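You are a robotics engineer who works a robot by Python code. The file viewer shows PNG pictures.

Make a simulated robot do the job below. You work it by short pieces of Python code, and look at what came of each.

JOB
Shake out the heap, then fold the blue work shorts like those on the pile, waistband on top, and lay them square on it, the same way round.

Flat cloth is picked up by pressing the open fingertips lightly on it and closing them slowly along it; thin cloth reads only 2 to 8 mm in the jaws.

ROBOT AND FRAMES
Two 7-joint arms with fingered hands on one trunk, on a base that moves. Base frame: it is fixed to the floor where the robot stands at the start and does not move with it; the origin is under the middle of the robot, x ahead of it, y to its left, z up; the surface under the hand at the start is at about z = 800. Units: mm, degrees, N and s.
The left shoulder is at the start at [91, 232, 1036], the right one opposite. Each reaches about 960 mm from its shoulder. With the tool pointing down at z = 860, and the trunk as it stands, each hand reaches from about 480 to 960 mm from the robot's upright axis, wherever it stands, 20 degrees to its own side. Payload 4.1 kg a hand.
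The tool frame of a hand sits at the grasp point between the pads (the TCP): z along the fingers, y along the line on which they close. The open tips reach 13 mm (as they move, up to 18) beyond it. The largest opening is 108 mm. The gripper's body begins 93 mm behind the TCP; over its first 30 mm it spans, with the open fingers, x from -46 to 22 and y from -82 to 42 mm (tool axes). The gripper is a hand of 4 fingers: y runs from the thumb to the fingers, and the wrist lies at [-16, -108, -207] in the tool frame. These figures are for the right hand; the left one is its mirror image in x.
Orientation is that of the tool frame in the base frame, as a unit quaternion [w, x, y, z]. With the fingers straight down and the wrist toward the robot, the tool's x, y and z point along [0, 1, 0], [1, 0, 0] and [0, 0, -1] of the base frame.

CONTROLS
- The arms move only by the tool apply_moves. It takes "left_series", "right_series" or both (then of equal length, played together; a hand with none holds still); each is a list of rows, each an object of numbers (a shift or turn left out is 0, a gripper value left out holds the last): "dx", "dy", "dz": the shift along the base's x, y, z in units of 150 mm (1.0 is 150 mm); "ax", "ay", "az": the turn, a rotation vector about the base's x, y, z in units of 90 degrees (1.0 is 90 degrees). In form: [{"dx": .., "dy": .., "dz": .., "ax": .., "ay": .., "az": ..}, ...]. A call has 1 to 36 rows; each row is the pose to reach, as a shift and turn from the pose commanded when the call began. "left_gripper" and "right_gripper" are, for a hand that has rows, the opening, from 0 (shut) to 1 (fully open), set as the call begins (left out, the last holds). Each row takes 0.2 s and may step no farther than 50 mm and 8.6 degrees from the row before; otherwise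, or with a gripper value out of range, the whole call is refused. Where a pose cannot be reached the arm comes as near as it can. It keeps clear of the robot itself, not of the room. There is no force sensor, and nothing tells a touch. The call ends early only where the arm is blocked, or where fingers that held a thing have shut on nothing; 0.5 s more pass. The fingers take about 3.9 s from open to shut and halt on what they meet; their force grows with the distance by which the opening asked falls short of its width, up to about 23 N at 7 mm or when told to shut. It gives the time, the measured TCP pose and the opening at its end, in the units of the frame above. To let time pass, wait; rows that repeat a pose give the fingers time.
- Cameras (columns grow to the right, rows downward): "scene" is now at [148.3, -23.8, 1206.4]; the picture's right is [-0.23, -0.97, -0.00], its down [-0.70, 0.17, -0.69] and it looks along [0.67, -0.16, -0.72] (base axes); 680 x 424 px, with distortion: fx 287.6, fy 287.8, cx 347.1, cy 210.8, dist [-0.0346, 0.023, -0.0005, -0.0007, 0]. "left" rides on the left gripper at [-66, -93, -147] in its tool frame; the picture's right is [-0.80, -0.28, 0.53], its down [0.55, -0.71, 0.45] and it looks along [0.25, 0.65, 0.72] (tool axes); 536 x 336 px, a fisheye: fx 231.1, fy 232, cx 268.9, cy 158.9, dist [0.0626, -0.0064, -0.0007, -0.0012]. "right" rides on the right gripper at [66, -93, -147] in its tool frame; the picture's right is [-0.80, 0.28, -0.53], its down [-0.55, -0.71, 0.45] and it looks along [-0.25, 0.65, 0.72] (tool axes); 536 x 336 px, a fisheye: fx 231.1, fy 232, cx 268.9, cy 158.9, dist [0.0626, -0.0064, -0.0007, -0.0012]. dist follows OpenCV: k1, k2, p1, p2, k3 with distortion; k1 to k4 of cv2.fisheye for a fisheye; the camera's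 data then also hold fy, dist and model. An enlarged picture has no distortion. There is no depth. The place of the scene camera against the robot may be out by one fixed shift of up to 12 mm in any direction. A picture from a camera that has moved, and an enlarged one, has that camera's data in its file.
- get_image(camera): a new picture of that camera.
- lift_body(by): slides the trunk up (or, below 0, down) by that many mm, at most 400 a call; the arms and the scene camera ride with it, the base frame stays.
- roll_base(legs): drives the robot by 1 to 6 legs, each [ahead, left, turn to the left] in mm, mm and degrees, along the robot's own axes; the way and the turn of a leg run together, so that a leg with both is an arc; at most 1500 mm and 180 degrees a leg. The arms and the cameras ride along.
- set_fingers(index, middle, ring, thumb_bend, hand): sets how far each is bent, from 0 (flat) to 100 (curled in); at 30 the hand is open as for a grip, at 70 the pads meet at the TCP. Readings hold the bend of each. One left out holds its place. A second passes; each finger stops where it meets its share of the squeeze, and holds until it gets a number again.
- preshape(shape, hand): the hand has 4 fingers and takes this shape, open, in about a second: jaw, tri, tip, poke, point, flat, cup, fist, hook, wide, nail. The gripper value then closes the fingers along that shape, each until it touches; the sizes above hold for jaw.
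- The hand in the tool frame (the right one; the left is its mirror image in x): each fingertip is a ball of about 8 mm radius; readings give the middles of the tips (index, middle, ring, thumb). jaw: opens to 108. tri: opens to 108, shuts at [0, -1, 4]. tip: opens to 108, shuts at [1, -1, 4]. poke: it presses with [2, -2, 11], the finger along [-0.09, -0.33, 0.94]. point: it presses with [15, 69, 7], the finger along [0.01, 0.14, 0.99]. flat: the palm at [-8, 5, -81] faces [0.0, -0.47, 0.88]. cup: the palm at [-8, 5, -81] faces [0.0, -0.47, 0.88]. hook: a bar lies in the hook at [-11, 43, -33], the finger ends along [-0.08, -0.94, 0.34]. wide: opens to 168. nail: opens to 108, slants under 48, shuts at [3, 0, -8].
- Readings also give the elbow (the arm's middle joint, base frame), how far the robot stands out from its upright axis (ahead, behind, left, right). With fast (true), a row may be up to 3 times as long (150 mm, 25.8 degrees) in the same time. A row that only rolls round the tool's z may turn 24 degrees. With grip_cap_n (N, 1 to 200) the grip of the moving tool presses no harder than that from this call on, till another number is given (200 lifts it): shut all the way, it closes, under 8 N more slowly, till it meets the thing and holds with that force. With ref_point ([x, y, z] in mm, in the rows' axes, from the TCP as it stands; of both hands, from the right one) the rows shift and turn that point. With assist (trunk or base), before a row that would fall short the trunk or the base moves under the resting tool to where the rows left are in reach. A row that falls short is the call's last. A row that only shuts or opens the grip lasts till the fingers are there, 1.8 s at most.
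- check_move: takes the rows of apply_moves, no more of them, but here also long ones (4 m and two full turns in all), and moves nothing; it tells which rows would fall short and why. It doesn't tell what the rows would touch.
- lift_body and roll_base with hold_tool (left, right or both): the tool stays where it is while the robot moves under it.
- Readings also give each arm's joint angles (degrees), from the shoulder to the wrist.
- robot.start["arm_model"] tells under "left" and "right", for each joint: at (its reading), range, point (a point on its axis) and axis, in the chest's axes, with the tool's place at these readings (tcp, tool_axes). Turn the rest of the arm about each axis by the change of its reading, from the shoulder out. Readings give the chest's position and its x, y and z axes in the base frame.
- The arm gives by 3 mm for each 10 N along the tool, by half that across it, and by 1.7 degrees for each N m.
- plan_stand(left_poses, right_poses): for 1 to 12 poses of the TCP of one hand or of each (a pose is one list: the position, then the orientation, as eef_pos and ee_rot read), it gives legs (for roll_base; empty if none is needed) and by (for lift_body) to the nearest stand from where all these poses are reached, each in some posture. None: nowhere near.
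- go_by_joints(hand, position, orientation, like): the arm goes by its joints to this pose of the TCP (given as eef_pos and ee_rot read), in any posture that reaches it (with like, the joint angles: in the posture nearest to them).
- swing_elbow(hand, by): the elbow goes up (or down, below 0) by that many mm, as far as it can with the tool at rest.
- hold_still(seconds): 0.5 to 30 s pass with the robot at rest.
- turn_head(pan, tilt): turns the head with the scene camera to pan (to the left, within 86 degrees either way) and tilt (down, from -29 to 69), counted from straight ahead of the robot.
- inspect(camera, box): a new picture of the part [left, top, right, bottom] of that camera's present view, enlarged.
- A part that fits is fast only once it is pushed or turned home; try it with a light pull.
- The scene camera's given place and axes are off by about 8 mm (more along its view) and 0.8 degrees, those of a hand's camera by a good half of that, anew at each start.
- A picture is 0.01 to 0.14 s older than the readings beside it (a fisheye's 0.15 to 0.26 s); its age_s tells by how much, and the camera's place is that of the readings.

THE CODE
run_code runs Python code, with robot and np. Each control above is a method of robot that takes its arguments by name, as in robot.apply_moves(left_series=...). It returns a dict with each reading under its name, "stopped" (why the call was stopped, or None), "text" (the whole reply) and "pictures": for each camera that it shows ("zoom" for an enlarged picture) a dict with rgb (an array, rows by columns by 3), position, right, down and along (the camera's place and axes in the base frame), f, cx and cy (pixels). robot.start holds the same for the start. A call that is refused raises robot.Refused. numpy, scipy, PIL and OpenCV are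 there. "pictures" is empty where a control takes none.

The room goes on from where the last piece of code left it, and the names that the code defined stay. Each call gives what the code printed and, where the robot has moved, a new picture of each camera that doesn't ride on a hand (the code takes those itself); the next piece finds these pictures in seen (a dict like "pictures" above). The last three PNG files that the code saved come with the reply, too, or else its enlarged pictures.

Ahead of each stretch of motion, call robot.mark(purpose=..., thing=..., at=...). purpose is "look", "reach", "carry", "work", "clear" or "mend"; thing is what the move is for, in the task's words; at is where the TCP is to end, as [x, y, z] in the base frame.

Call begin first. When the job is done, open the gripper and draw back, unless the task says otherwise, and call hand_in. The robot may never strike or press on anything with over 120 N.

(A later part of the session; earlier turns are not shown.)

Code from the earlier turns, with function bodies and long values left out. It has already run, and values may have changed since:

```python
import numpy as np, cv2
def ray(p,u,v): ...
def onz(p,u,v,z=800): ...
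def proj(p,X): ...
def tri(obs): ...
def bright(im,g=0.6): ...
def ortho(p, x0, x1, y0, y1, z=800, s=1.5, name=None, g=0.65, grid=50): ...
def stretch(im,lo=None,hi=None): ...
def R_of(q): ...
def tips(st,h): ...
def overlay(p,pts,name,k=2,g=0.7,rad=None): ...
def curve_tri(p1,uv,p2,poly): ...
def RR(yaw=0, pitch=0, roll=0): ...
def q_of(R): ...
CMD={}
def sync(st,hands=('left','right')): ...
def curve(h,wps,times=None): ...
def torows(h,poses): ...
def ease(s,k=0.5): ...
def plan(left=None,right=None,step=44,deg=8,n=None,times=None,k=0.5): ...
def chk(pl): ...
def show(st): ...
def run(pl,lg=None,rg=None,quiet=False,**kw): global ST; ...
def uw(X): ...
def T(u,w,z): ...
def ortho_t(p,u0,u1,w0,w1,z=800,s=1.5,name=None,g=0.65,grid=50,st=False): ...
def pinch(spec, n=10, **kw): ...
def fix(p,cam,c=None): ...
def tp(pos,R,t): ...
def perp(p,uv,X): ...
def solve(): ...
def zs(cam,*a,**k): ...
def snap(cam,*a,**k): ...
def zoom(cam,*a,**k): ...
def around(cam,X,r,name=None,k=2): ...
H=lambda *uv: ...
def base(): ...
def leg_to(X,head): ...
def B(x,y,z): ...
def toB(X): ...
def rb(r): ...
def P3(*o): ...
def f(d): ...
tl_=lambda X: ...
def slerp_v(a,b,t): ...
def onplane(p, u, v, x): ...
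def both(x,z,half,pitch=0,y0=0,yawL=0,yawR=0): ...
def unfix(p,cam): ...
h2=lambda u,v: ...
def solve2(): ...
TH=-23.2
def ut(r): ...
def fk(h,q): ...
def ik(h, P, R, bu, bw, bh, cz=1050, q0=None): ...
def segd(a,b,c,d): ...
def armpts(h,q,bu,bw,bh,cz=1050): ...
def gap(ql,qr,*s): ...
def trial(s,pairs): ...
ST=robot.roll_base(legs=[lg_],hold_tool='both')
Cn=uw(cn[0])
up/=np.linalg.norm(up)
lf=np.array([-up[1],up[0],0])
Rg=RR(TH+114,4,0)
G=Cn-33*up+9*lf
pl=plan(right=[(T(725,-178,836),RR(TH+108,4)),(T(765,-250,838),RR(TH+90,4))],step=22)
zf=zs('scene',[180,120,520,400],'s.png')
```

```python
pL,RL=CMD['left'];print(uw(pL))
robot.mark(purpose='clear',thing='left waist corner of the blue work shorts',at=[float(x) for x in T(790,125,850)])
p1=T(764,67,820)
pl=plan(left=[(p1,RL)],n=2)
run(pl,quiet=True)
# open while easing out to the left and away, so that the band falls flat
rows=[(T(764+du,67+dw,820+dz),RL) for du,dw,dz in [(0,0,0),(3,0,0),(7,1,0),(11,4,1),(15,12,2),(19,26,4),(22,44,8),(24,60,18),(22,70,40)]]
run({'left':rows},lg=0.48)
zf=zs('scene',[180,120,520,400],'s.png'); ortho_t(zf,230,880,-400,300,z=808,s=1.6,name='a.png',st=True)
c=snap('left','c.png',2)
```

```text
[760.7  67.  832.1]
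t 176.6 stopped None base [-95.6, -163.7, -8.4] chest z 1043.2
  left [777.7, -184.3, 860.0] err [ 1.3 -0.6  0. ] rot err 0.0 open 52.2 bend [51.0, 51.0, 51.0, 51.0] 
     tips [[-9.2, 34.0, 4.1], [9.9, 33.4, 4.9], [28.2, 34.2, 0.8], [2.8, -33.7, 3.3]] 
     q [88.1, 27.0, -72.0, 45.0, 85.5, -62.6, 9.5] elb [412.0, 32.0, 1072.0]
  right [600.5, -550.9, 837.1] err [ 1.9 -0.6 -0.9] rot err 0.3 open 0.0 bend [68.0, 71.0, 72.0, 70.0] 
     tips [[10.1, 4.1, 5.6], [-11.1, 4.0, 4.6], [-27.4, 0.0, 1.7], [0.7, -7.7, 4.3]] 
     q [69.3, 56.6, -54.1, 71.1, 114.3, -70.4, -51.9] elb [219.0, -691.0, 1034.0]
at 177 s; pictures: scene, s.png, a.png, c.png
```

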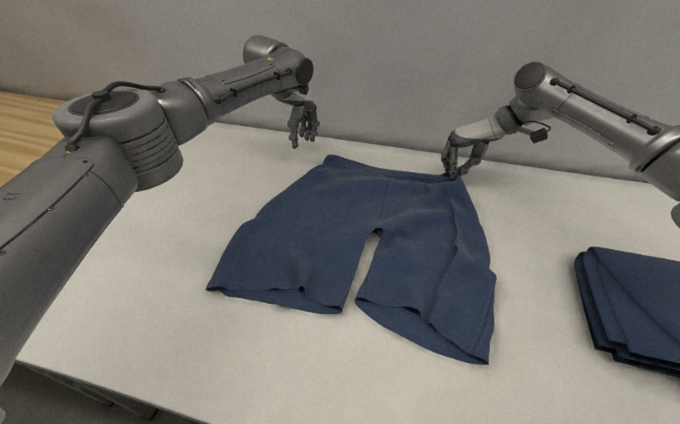

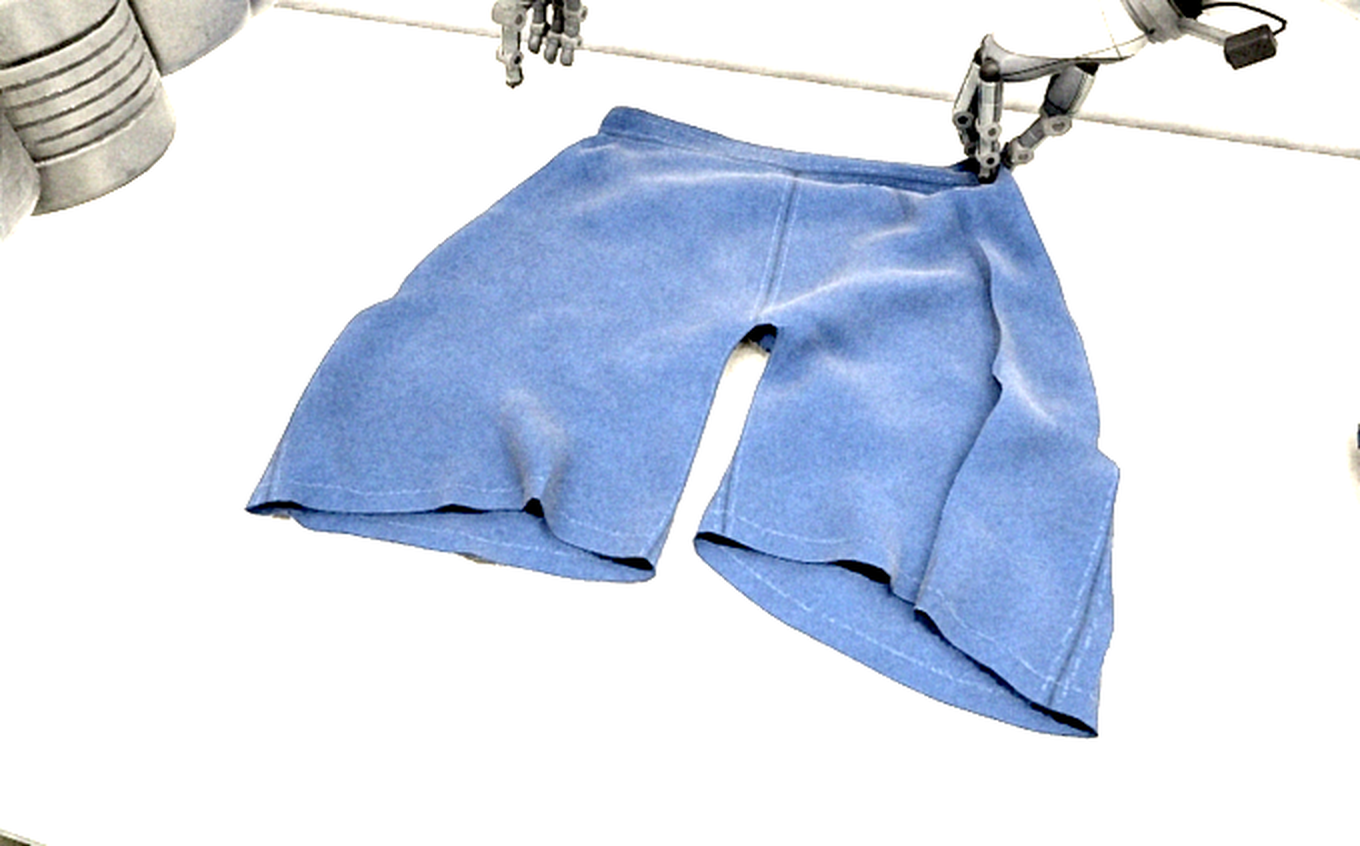

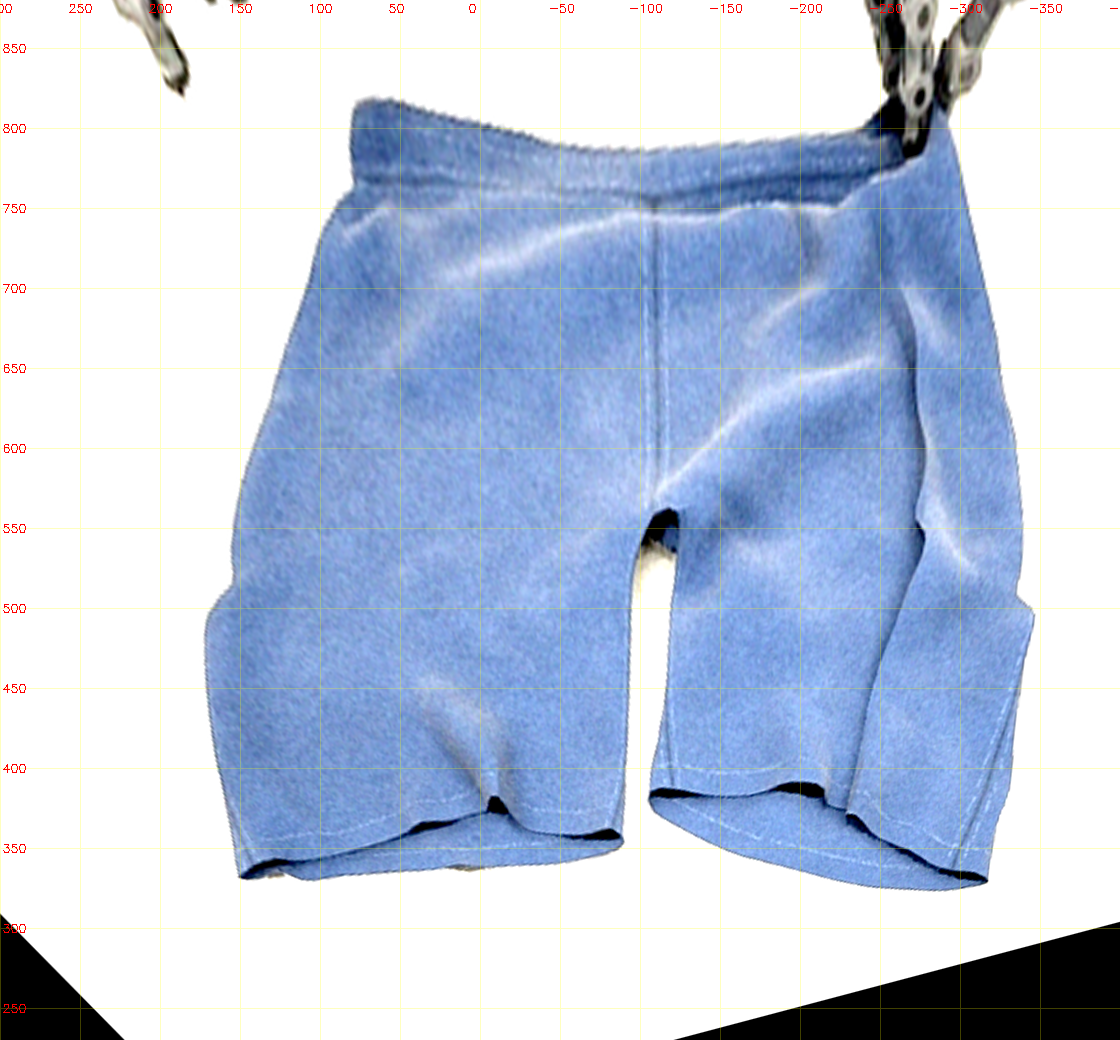

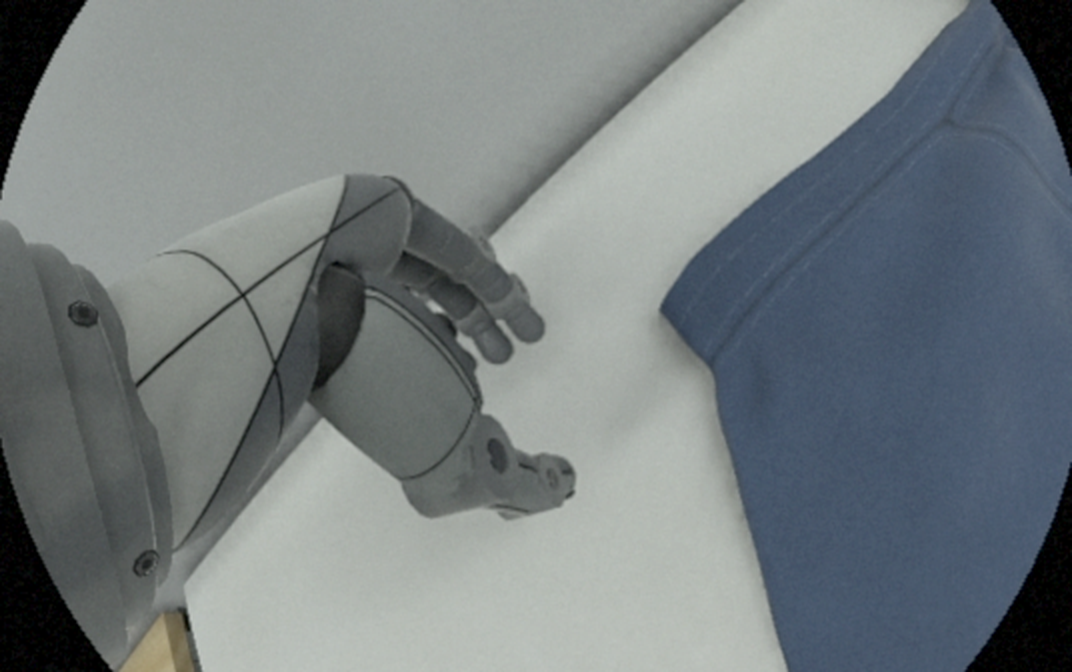

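```python
X=T(760,-10,815)
l=around('left',X,120,'l.png'); a=around('scene',X,130,'a.png'); c=around('right',X,130,'c.png')
```

```text
at 177 s; pictures: l.png, a.png, c.png
```

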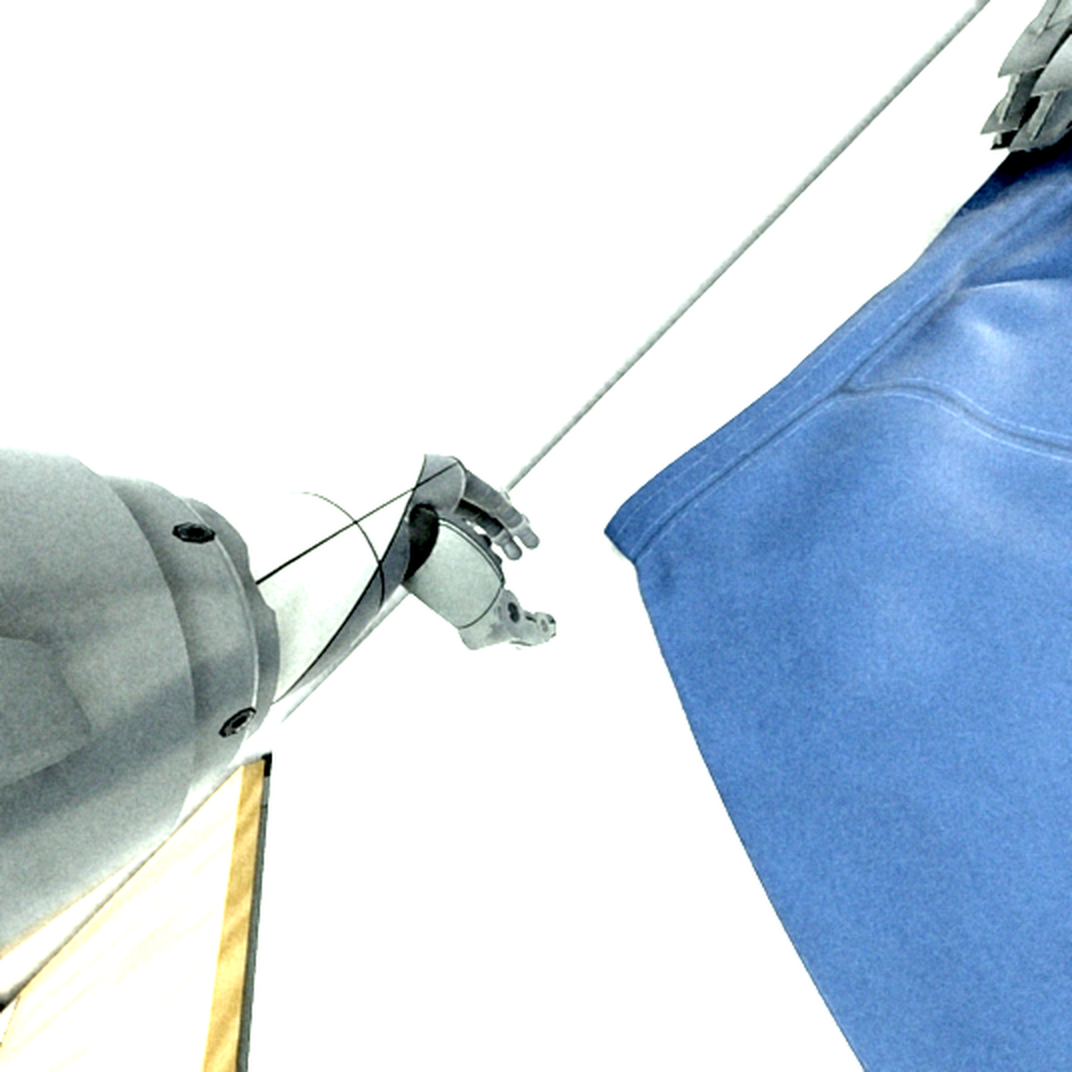

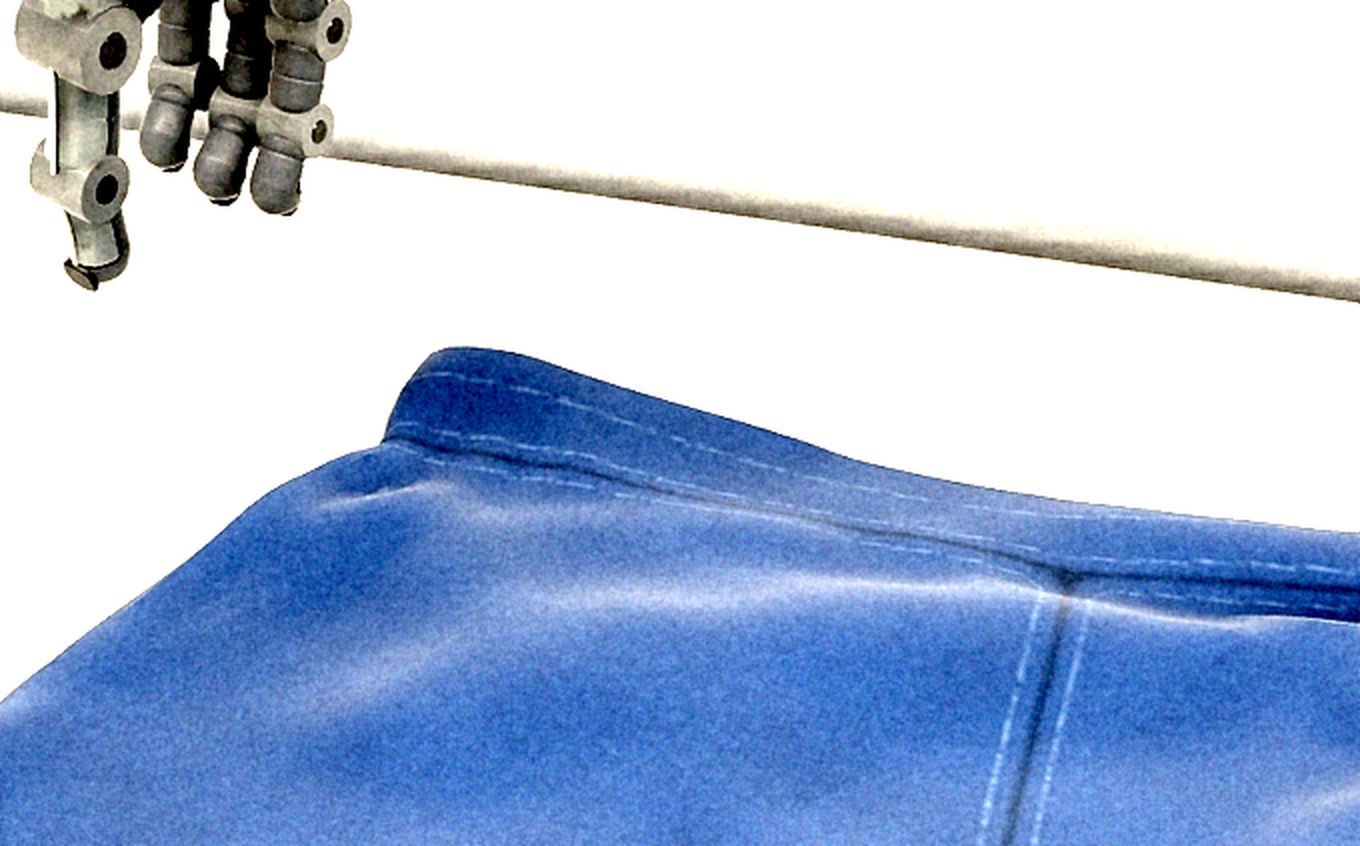

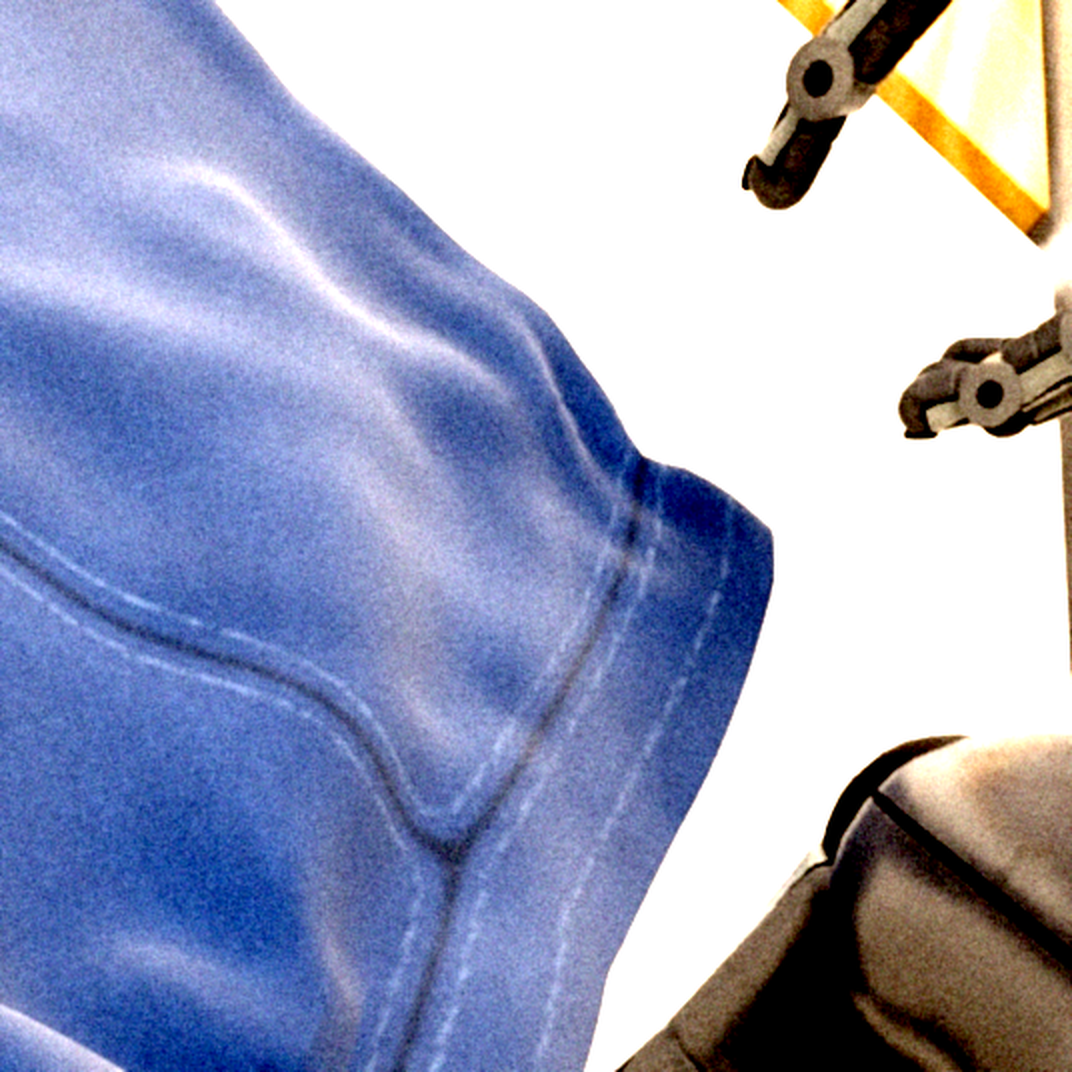

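```python
print('centre junction',ut(tri([(l,*H(843,390)),(a,*H(1070,577)),(c,*H(455,855))])))
print('left junction',ut(tri([(l,*H(635,563)),(a,*H(385,437)),(c,*H(642,460))])))
print('left corner',ut(tri([(l,*H(606,530)),(a,*H(437,353)),(c,*H(771,535))])))
seam_l=np.array([(843,390),(870,388),(900,388),(930,396),(960,408),(990,425),(1030,440),(1070,448)])/2
seam_c=np.array([(455,855),(420,830),(385,780),(350,725),(310,692),(250,667),(180,648),(120,622),(60,585),(0,545)])/2
for uv in seam_c: print('seam',ut(curve_tri(c,tuple(uv),l,seam_l)))
top_c=np.array([(771,535),(772,580),(755,660),(720,755),(680,835),(640,910),(610,970),(590,1070)])/2
for uv in [(437,353),(520,355),(600,382),(700,412),(800,442),(900,472),(1000,492),(1100,505)]: print('top',ut(curve_tri(a,H(*uv),c,top_c)))
```

```text
centre junction ([756.1, -109.8, 806.2], [1.2, 0.5, 1.6])
left junction ([762.0, 75.8, 810.3], [2.3, 1.1, 1.9])
left corner ([797.7, 72.5, 816.7], [2.6, 0.5, 2.5])
seam ([756.2, -110.0, 806.5], [1.4, 1.4])
seam ([749.8, -111.2, 807.5], [0.1, 0.1])
seam ([739.5, -111.7, 811.7], [0.1, 0.1])
seam ([729.0, -110.8, 815.6], [0.1, 0.1])
seam ([720.4, -110.2, 815.7], [0.2, 0.2])
seam ([710.3, -111.1, 813.1], [0.2, 0.2])
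seam ([698.7, -112.0, 808.4], [0.2, 0.2])
seam ([688.4, -111.4, 805.1], [0.2, 0.2])
seam ([677.2, -110.9, 803.6], [0.1, 0.1])
seam ([666.0, -111.5, 803.2], [0.1, 0.1])
top ([804.1, 75.0, 813.0], [0.0, 0.0])
top ([803.9, 50.9, 816.3], [0.1, 0.1])
top ([808.2, 29.3, 808.8], [0.0, 0.0])
top ([808.4, 0.6, 803.8], [0.2, 0.2])
top ([805.8, -28.3, 801.1], [0.1, 0.1])
top ([802.8, -57.1, 798.4], [0.0, 0.0])
top ([798.2, -85.1, 800.2], [0.1, 0.1])
top ([795.2, -112.3, 802.7], [0.1, 0.1])
at 177 s; pictures: none, as the robot has not moved
```

```python
RgL=RR(TH-97,-3)
pl=plan(left=[(T(690,90,905),RR(TH-30,-5)),(T(480,-170,905),RR(TH-75,-3)),(T(372,-312,858),RgL)]);chk(pl)
robot.mark(purpose='reach',thing='right hem corner of the blue work shorts',at=[float(x) for x in T(372,-312,814)])
run(pl)
X=T(372,-312,812)
l=around('left',X,70,'l.png'); a=around('scene',X,80,'a.png'); c=around('right',X,90,'c.png')
print([uw(t).round(0) for t in tips(ST,'left')])
```

```text
20 rows: every row is in reach
left fingertips at the last pose, as now bent (base frame): [[193.0, -457.0, 853.0], [210.0, -467.0, 853.0], [225.0, -476.0, 857.0], [238.0, -405.0, 858.0]]
t 181.9 stopped None base [-95.6, -163.7, -8.4] chest z 1042.6
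  left [218.3, -432.4, 858.8] err [-0.7  0.9  0.8] rot err 0.3 open 52.2 bend [51.0, 51.0, 51.0, 51.0] 
     tips [[-9.2, 34.0, 4.1], [9.9, 33.4, 4.9], [28.2, 34.2, 0.8], [2.8, -33.7, 3.3]] 
     q [90.0, 17.1, -72.2, 119.4, 84.8, -57.1, 9.3] elb [402.0, -34.0, 1064.0]
  right [600.3, -550.6, 837.5] err [ 1.7 -0.3 -0.5] rot err 0.2 open 0.0 bend [68.0, 71.0, 72.0, 70.0] 
     tips [[10.1, 4.1, 5.6], [-11.1, 4.0, 4.6], [-27.4, 0.0, 1.7], [0.7, -7.7, 4.3]] 
     q [69.4, 56.4, -54.1, 70.9, 114.3, -70.5, -51.9] elb [220.0, -690.0, 1034.0]
[array([ 358., -344.,  853.]), array([ 377., -346.,  852.]), array([ 395., -349.,  856.]), array([ 378., -278.,  857.])]
at 182 s; pictures: scene, l.png, a.png, c.png
```

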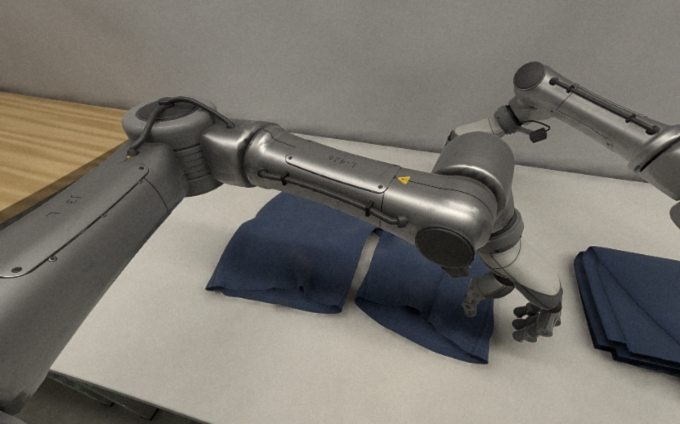

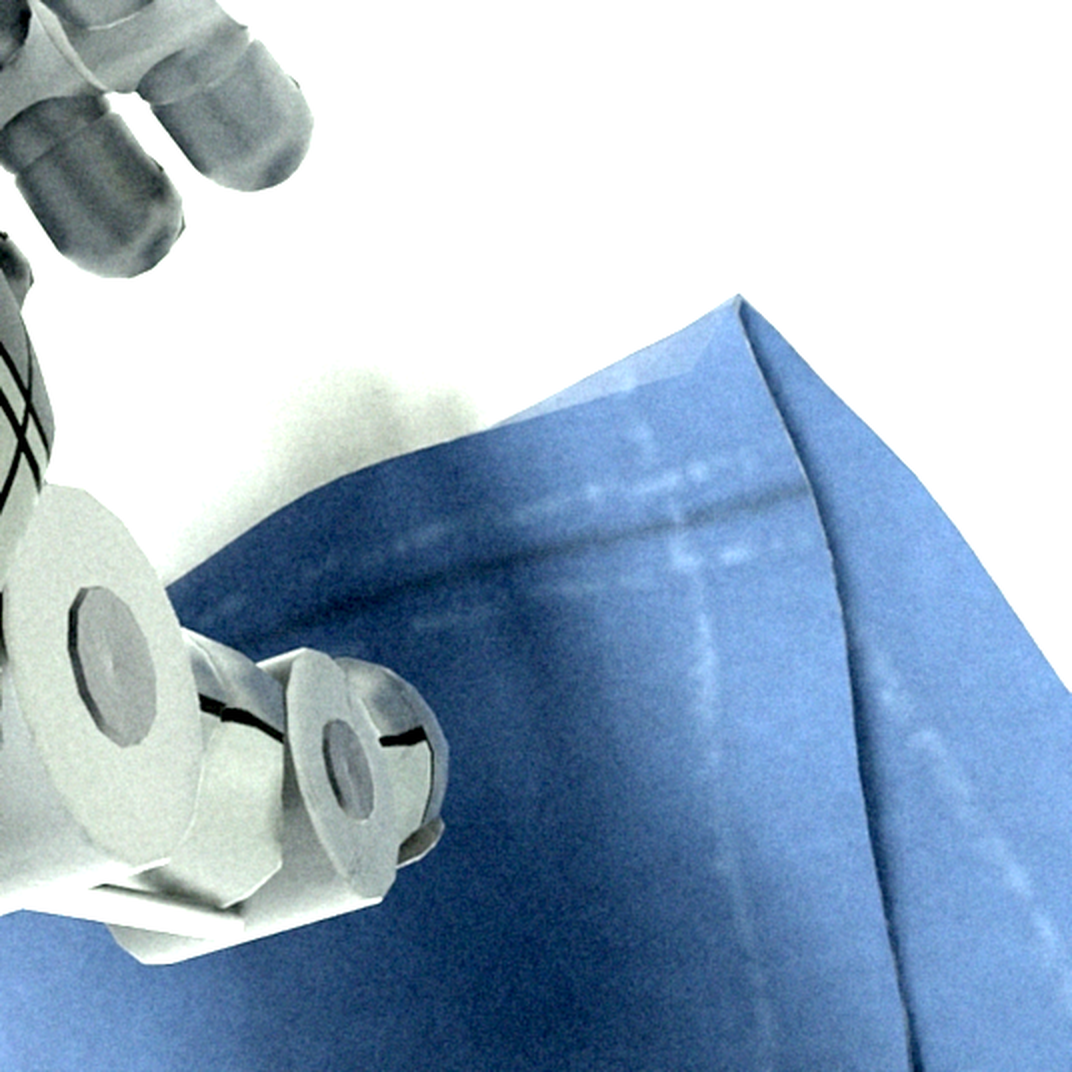

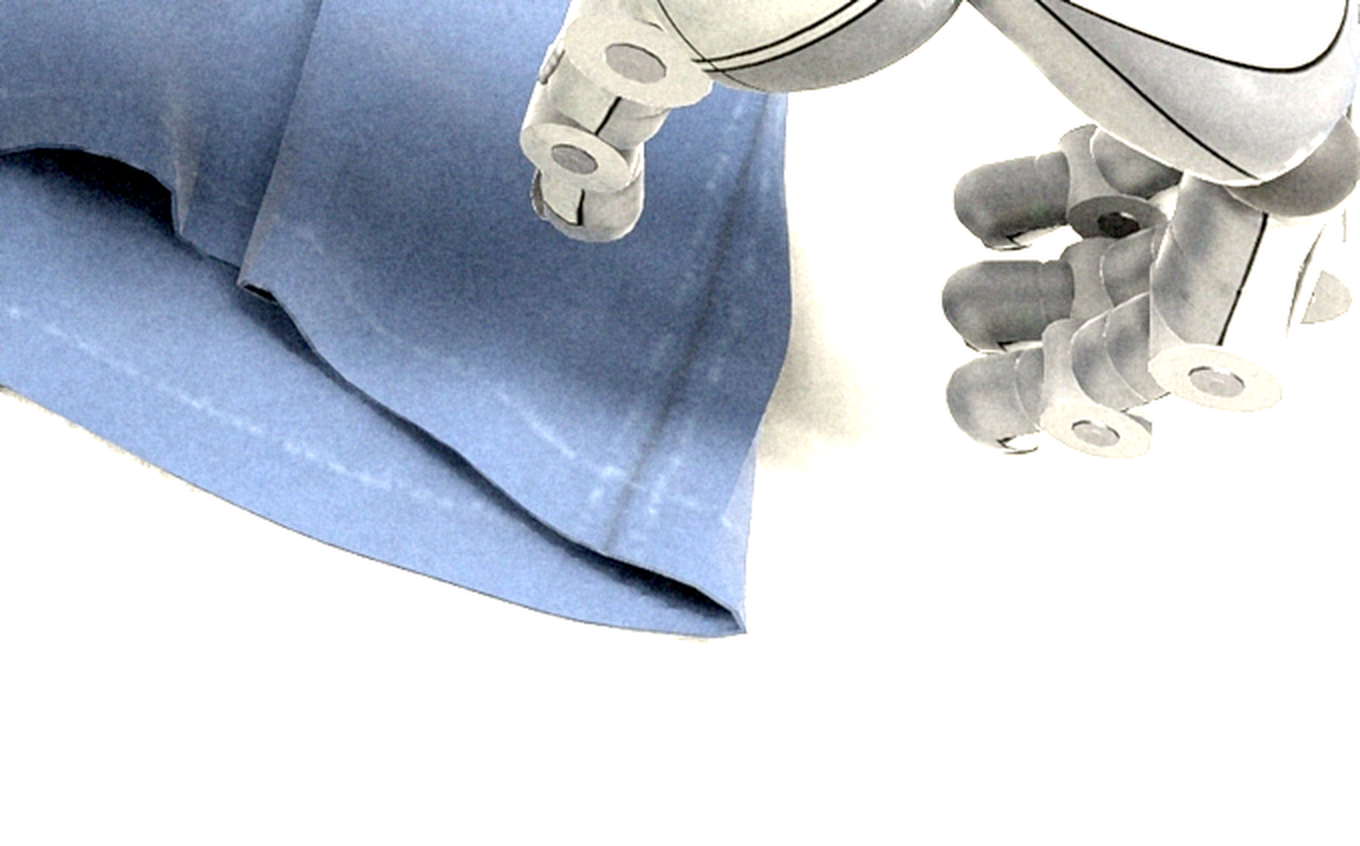

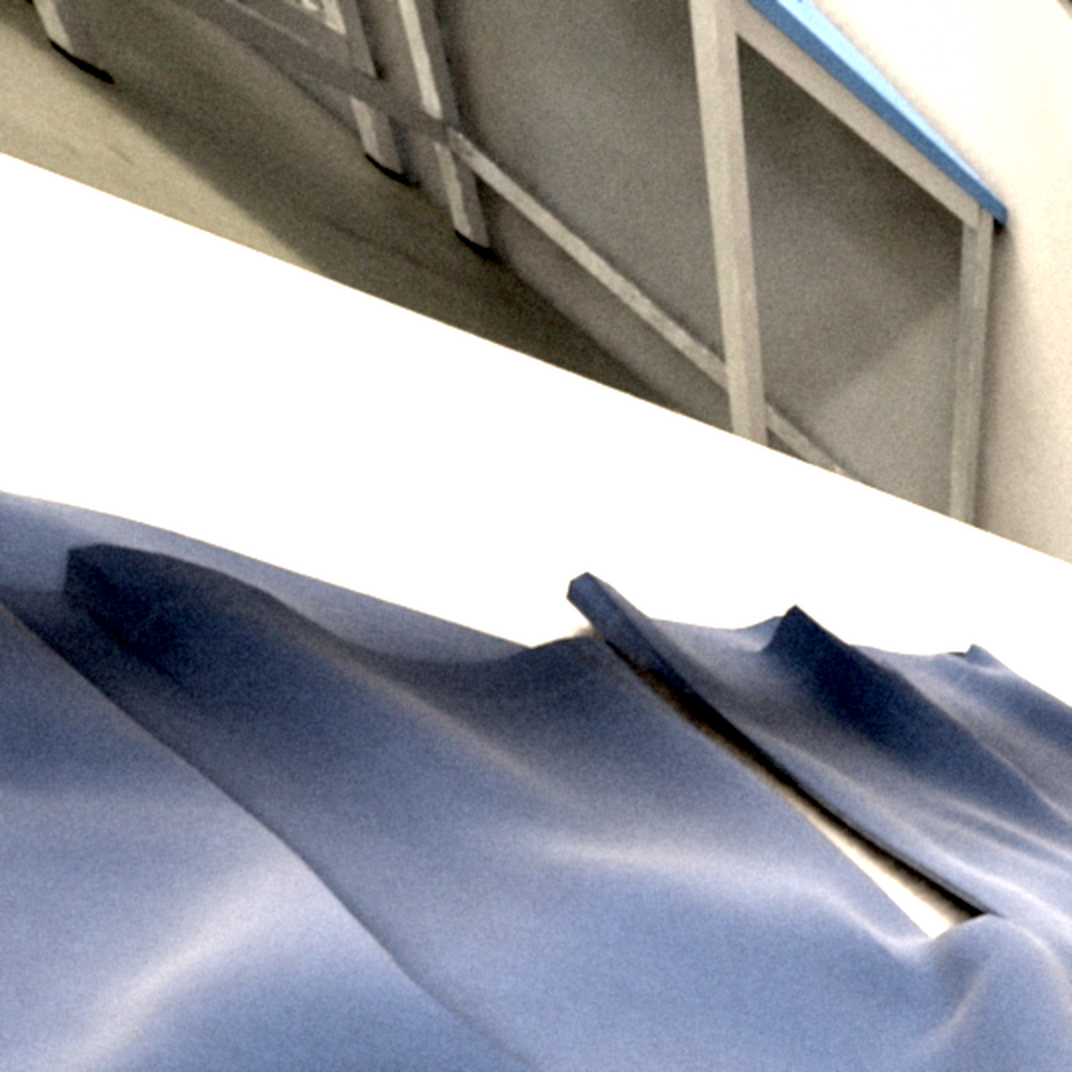

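```python
print('corner',ut(tri([(l,*H(739,295)),(a,*H(745,632))])))
print('seam at hem',ut(tri([(l,*H(808,490)),(a,*H(605,552))])))
print('seam at stitch',ut(tri([(l,*H(682,520)),(a,*H(632,482))])))
edge_l=np.array([(739,295),(680,332),(580,380),(490,428),(400,455),(305,493),(230,545),(168,585)])/2
for uv in [(750,520),(757,440),(780,375),(791,310),(790,240),(785,150)]: print('edge',ut(curve_tri(a,H(*uv),l,edge_l)), uw(onz(a,*H(*uv),806)).round(0))
seam_l=np.array([(808,490),(682,520),(560,550),(440,582),(330,612),(230,642)])/2
for uv in [(660,420),(695,340),(715,270),(740,190)]: print('seam',ut(curve_tri(a,H(*uv),l,seam_l)))
```

```text
corner ([331.6, -319.7, 798.5], [1.7, 1.7])
seam at hem ([338.2, -295.0, 801.5], [2.1, 2.1])
seam at stitch ([351.6, -300.3, 802.9], [2.0, 2.0])
edge ([359.7, -329.3, 785.6], [0.1, 0.1]) [ 349. -322.  806.]
edge ([373.4, -330.4, 790.8], [0.1, 0.1]) [ 365. -324.  806.]
edge ([389.6, -337.3, 788.0], [0.0, 0.0]) [ 379. -330.  806.]
edge ([409.6, -344.4, 779.5], [0.1, 0.1]) [ 393. -334.  806.]
edge ([420.3, -342.4, 786.6], [1.0, 1.0]) [ 408. -335.  806.]
edge ([398.5, -315.9, 842.0], [6.3, 6.3]) [ 429. -336.  806.]
seam ([376.0, -314.7, 784.4], [0.0, 0.0])
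seam ([397.7, -324.7, 779.8], [0.1, 0.1])
seam ([410.8, -327.8, 785.5], [0.1, 0.1])
seam ([401.8, -315.0, 823.1], [5.2, 5.2])
at 182 s; pictures: none, as the robot has not moved
```

```python
run(plan(left=[(T(373,-315,814),RgL)],step=18),quiet=True)
pinch({'left':(-13,813)},n=11)
X=T(372,-305,820)
l=around('left',X,70,'l.png'); a=around('scene',X,90,'a.png')
print([uw(t).round(0) for t in tips(ST,'left')])
```

```text
t 185.7 stopped None base [-95.6, -163.7, -8.4] chest z 1042.7
  left [224.0, -424.9, 816.0] err [-1.3  0.3  3. ] rot err 0.3 open 0.0 bend [70.0, 71.0, 72.0, 68.0] 
     tips [[-9.5, 0.8, 3.3], [9.0, 3.4, 5.0], [26.7, 1.5, -0.3], [0.1, -12.9, 3.6]] 
     q [86.0, 17.1, -76.3, 119.5, 80.0, -55.4, 8.4] elb [403.0, -25.0, 1035.0]
  right [600.1, -550.5, 837.5] err [ 1.5 -0.2 -0.5] rot err 0.2 open 0.0 bend [68.0, 71.0, 72.0, 70.0] 
     tips [[10.1, 4.1, 5.6], [-11.1, 4.0, 4.6], [-27.4, 0.0, 1.7], [0.7, -7.7, 4.3]] 
     q [69.4, 56.4, -54.1, 70.8, 114.3, -70.5, -51.9] elb [220.0, -690.0, 1034.0]
[array([ 364., -302.,  813.]), array([ 382., -306.,  811.]), array([ 400., -307.,  816.]), array([ 375., -289.,  813.])]
at 186 s; pictures: scene, l.png, a.png
```

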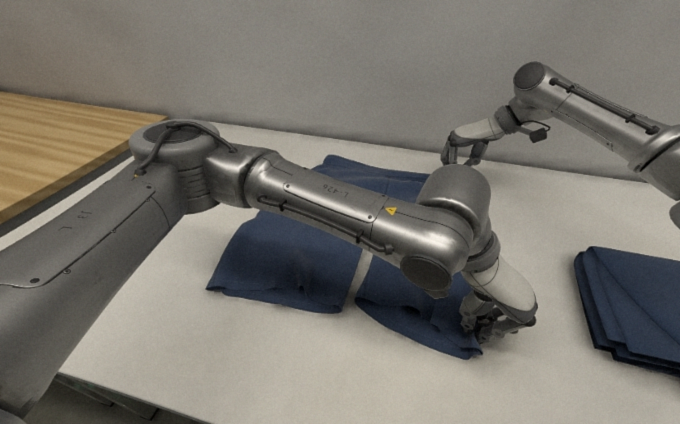

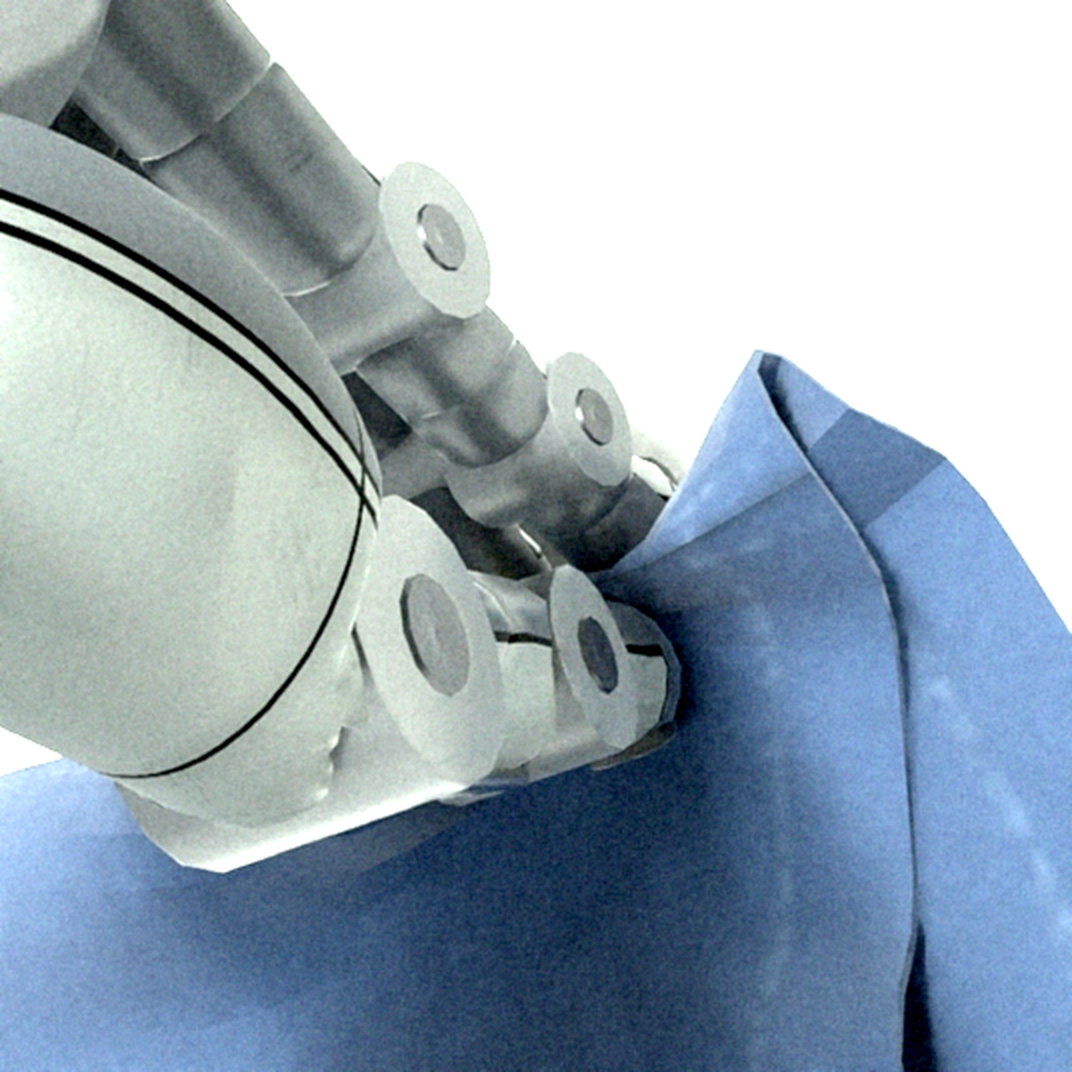

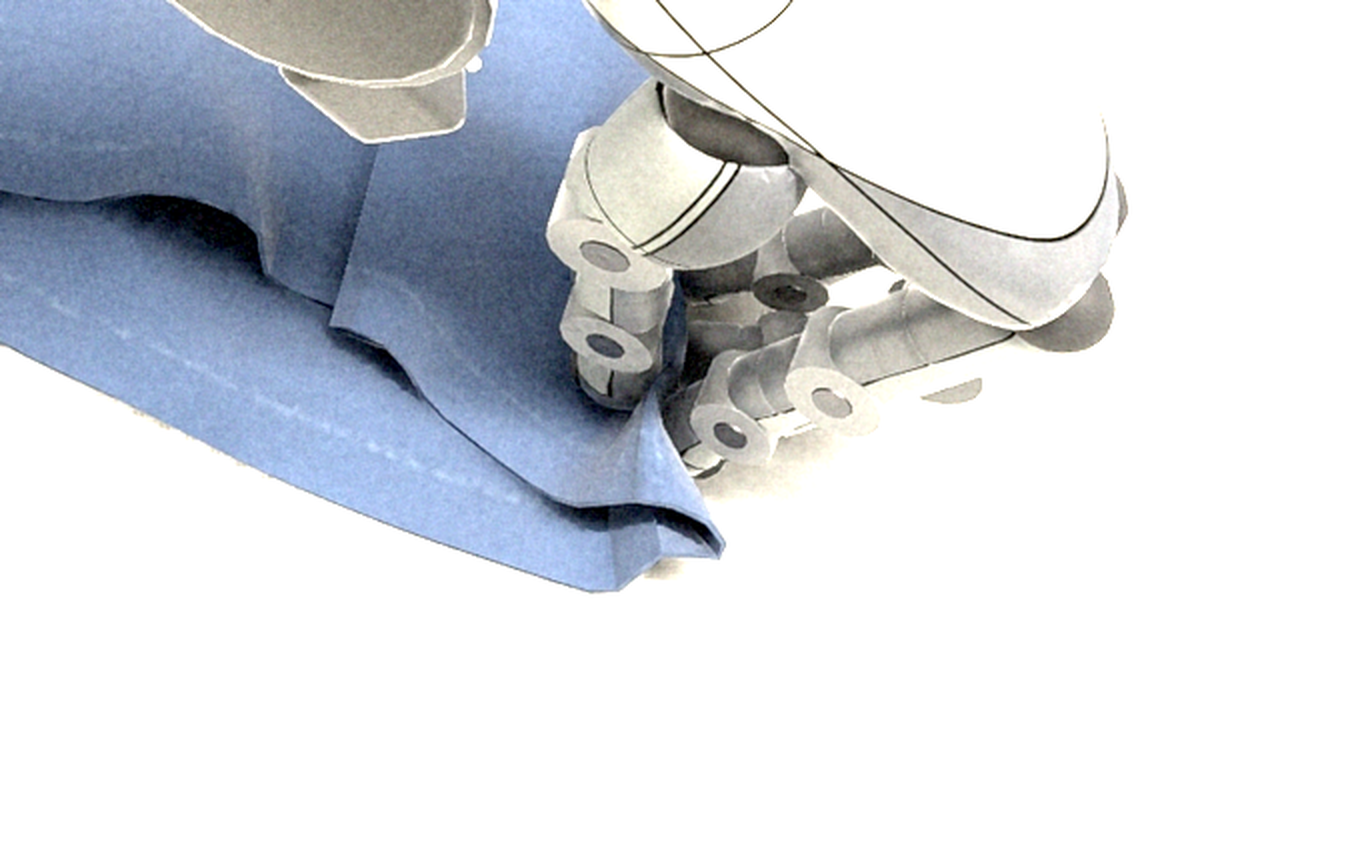

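```python
def flip(th):
    t=np.radians(th);f=th/180
    R_=(T(767+1*f,-111-(160-3*f)*np.cos(t),814+140*np.sin(t)),RR(TH+90-2*f,4-6*f))
    L_=(T(374-3*f,-92-(210+14*f)*np.cos(t),814+198*np.sin(t)),RR(TH-97+12*f,-3+13*f))
    return L_,R_
N=22;ths=[10+155*ease((i+1)/N,0.5) for i in range(N)]
pl={'left':[flip(t)[0] for t in ths],'right':[flip(t)[1] for t in ths]}
pl['left']=[(flip(4)[0])]+pl['left'];pl['right']=[CMD['right']]+pl['right']
print([round(np.linalg.norm(a_[0]-b_[0])) for a_,b_ in zip(pl['left'],pl['right'])])
print([round(np.linalg.norm(a_[0]-b_[0])) for a_,b_ in zip(pl['left'],pl['left'][1:])])
r=chk({h:pl[h]+[flip(177)[0 if h=='left' else 1]] for h in pl})
```

```text
[394, 395, 395, 395, 396, 396, 397, 397, 398, 398, 399, 400, 400, 401, 401, 402, 403, 403, 404, 404, 405, 405, 405]
[34, 17, 20, 22, 24, 26, 28, 30, 31, 32, 33, 33, 33, 32, 31, 30, 28, 25, 23, 20, 17, 14]
24 rows: right hand would fall short: row 22, 23, 24 (row 22: the arm is stretched; short by 12.0 mm and 0.0 degrees; no clear posture reaches the last pose from here; it does with the base 100.0 mm ahead and 0.0 to the left; it does with the tool turned by [10.0, -28.0, 1.0] degrees about the base axes; with assist the robot looks for a place from which the rows are in reach)
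left fingertips at the last pose, as now bent (base frame): [[382.0, -23.0, 822.0], [399.0, -31.0, 821.0], [417.0, -34.0, 826.0], [396.0, -13.0, 819.0]]
right fingertips at the last pose, as now bent (base frame): [[718.0, -252.0, 816.0], [737.0, -261.0, 817.0], [750.0, -272.0, 820.0], [721.0, -267.0, 818.0]]
at 186 s; pictures: scene
```

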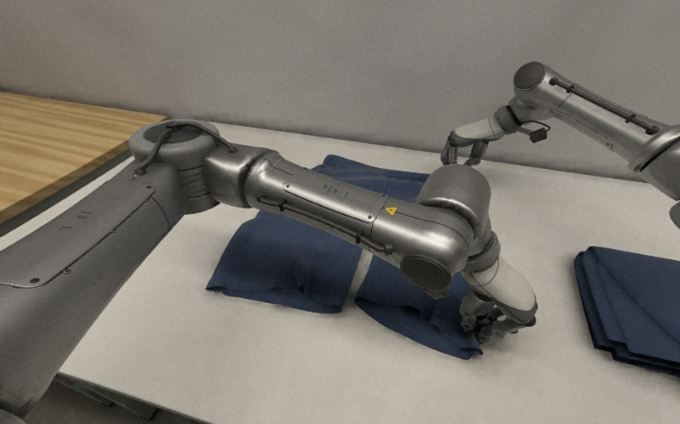

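```python
for yaw,pit,rol in [(80,4,-8),(78,0,-12),(75,4,-10),(82,8,-12)]:
    Re=RR(TH+yaw,pit,rol)
    r=robot.check_move(right_series=torows('right',[(T(768,-110,950),Re),(T(768,47,822),Re),(T(768,85,835),Re),(T(768,100,870),Re)]))
    print(yaw,pit,rol,r['text'].split('\n')[0][:150])
```

```text
80 4 -8 every row is in reach
78 0 -12 every row is in reach
75 4 -10 every row is in reach
82 8 -12 every row is in reach
at 186 s; pictures: scene
```

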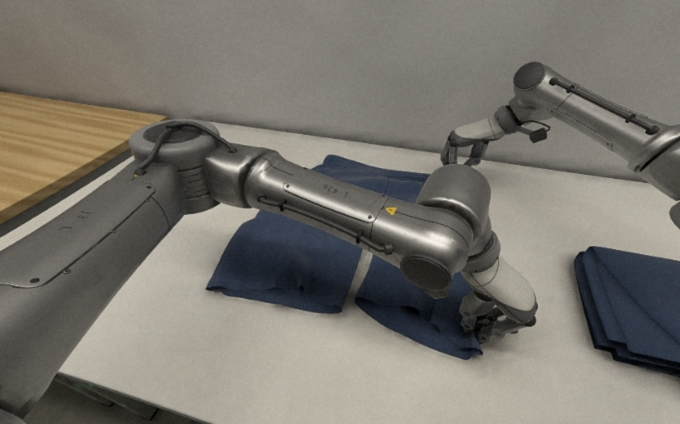

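```python
def flip(th):
    t=np.radians(th);f=th/180
    R_=(T(767+1*f,-111-(160-3*f)*np.cos(t),814+140*np.sin(t)),RR(TH+90-7*f,4-3*f,-10*f))
    L_=(T(374-3*f,-92-(210+14*f)*np.cos(t),814+198*np.sin(t)),RR(TH-97+12*f,-3+13*f))
    return L_,R_
N=22;ths=[10+153*ease((i+1)/N,0.5) for i in range(N)]
pl={'left':[flip(4)[0]]+[flip(t)[0] for t in ths],'right':[CMD['right']]+[flip(t)[1] for t in ths]}
r=chk(pl)
assert 'every row' in r['text']
robot.mark(purpose='work',thing='blue work shorts: fold leg on leg',at=[float(x) for x in flip(177)[1][0]])
run(pl)
zf=zs('scene',[160,110,480,360],'s.png')
l=snap('left','l.png',2);c=snap('right','c.png',2)
```

```text
23 rows: every row is in reach
left fingertips at the last pose, as now bent (base frame): [[378.0, -33.0, 869.0], [395.0, -41.0, 869.0], [413.0, -44.0, 873.0], [392.0, -23.0, 867.0]]
right fingertips at the last pose, as now bent (base frame): [[717.0, -258.0, 849.0], [735.0, -268.0, 853.0], [746.0, -279.0, 858.0], [719.0, -273.0, 851.0]]
t 191.6 stopped None base [-95.6, -163.7, -8.4] chest z 1043.1
  left [388.1, -34.6, 873.2] err [-0.8  0.5  1.3] rot err 0.1 open 0.0 bend [70.0, 71.0, 72.0, 69.0] 
     tips [[-9.3, 3.3, 4.2], [10.8, 3.7, 5.3], [27.1, 0.3, -0.1], [-0.6, -12.3, 3.6]] 
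     q [51.8, 77.9, -39.0, 128.6, 125.0, -63.8, -44.6] elb [248.0, 370.0, 1045.0]
  right [723.0, -265.8, 855.3] err [1.7 0.5 0.4] rot err 0.3 open 0.0 bend [68.0, 71.0, 72.0, 70.0] 
     tips [[10.1, 4.1, 5.6], [-11.1, 4.0, 4.6], [-27.4, 0.0, 1.7], [1.7, -7.5, 2.8]] 
     q [85.4, 25.9, -67.1, 58.4, 92.7, -54.6, -25.9] elb [334.0, -496.0, 1053.0]
at 192 s; pictures: scene, s.png, l.png, c.png
```

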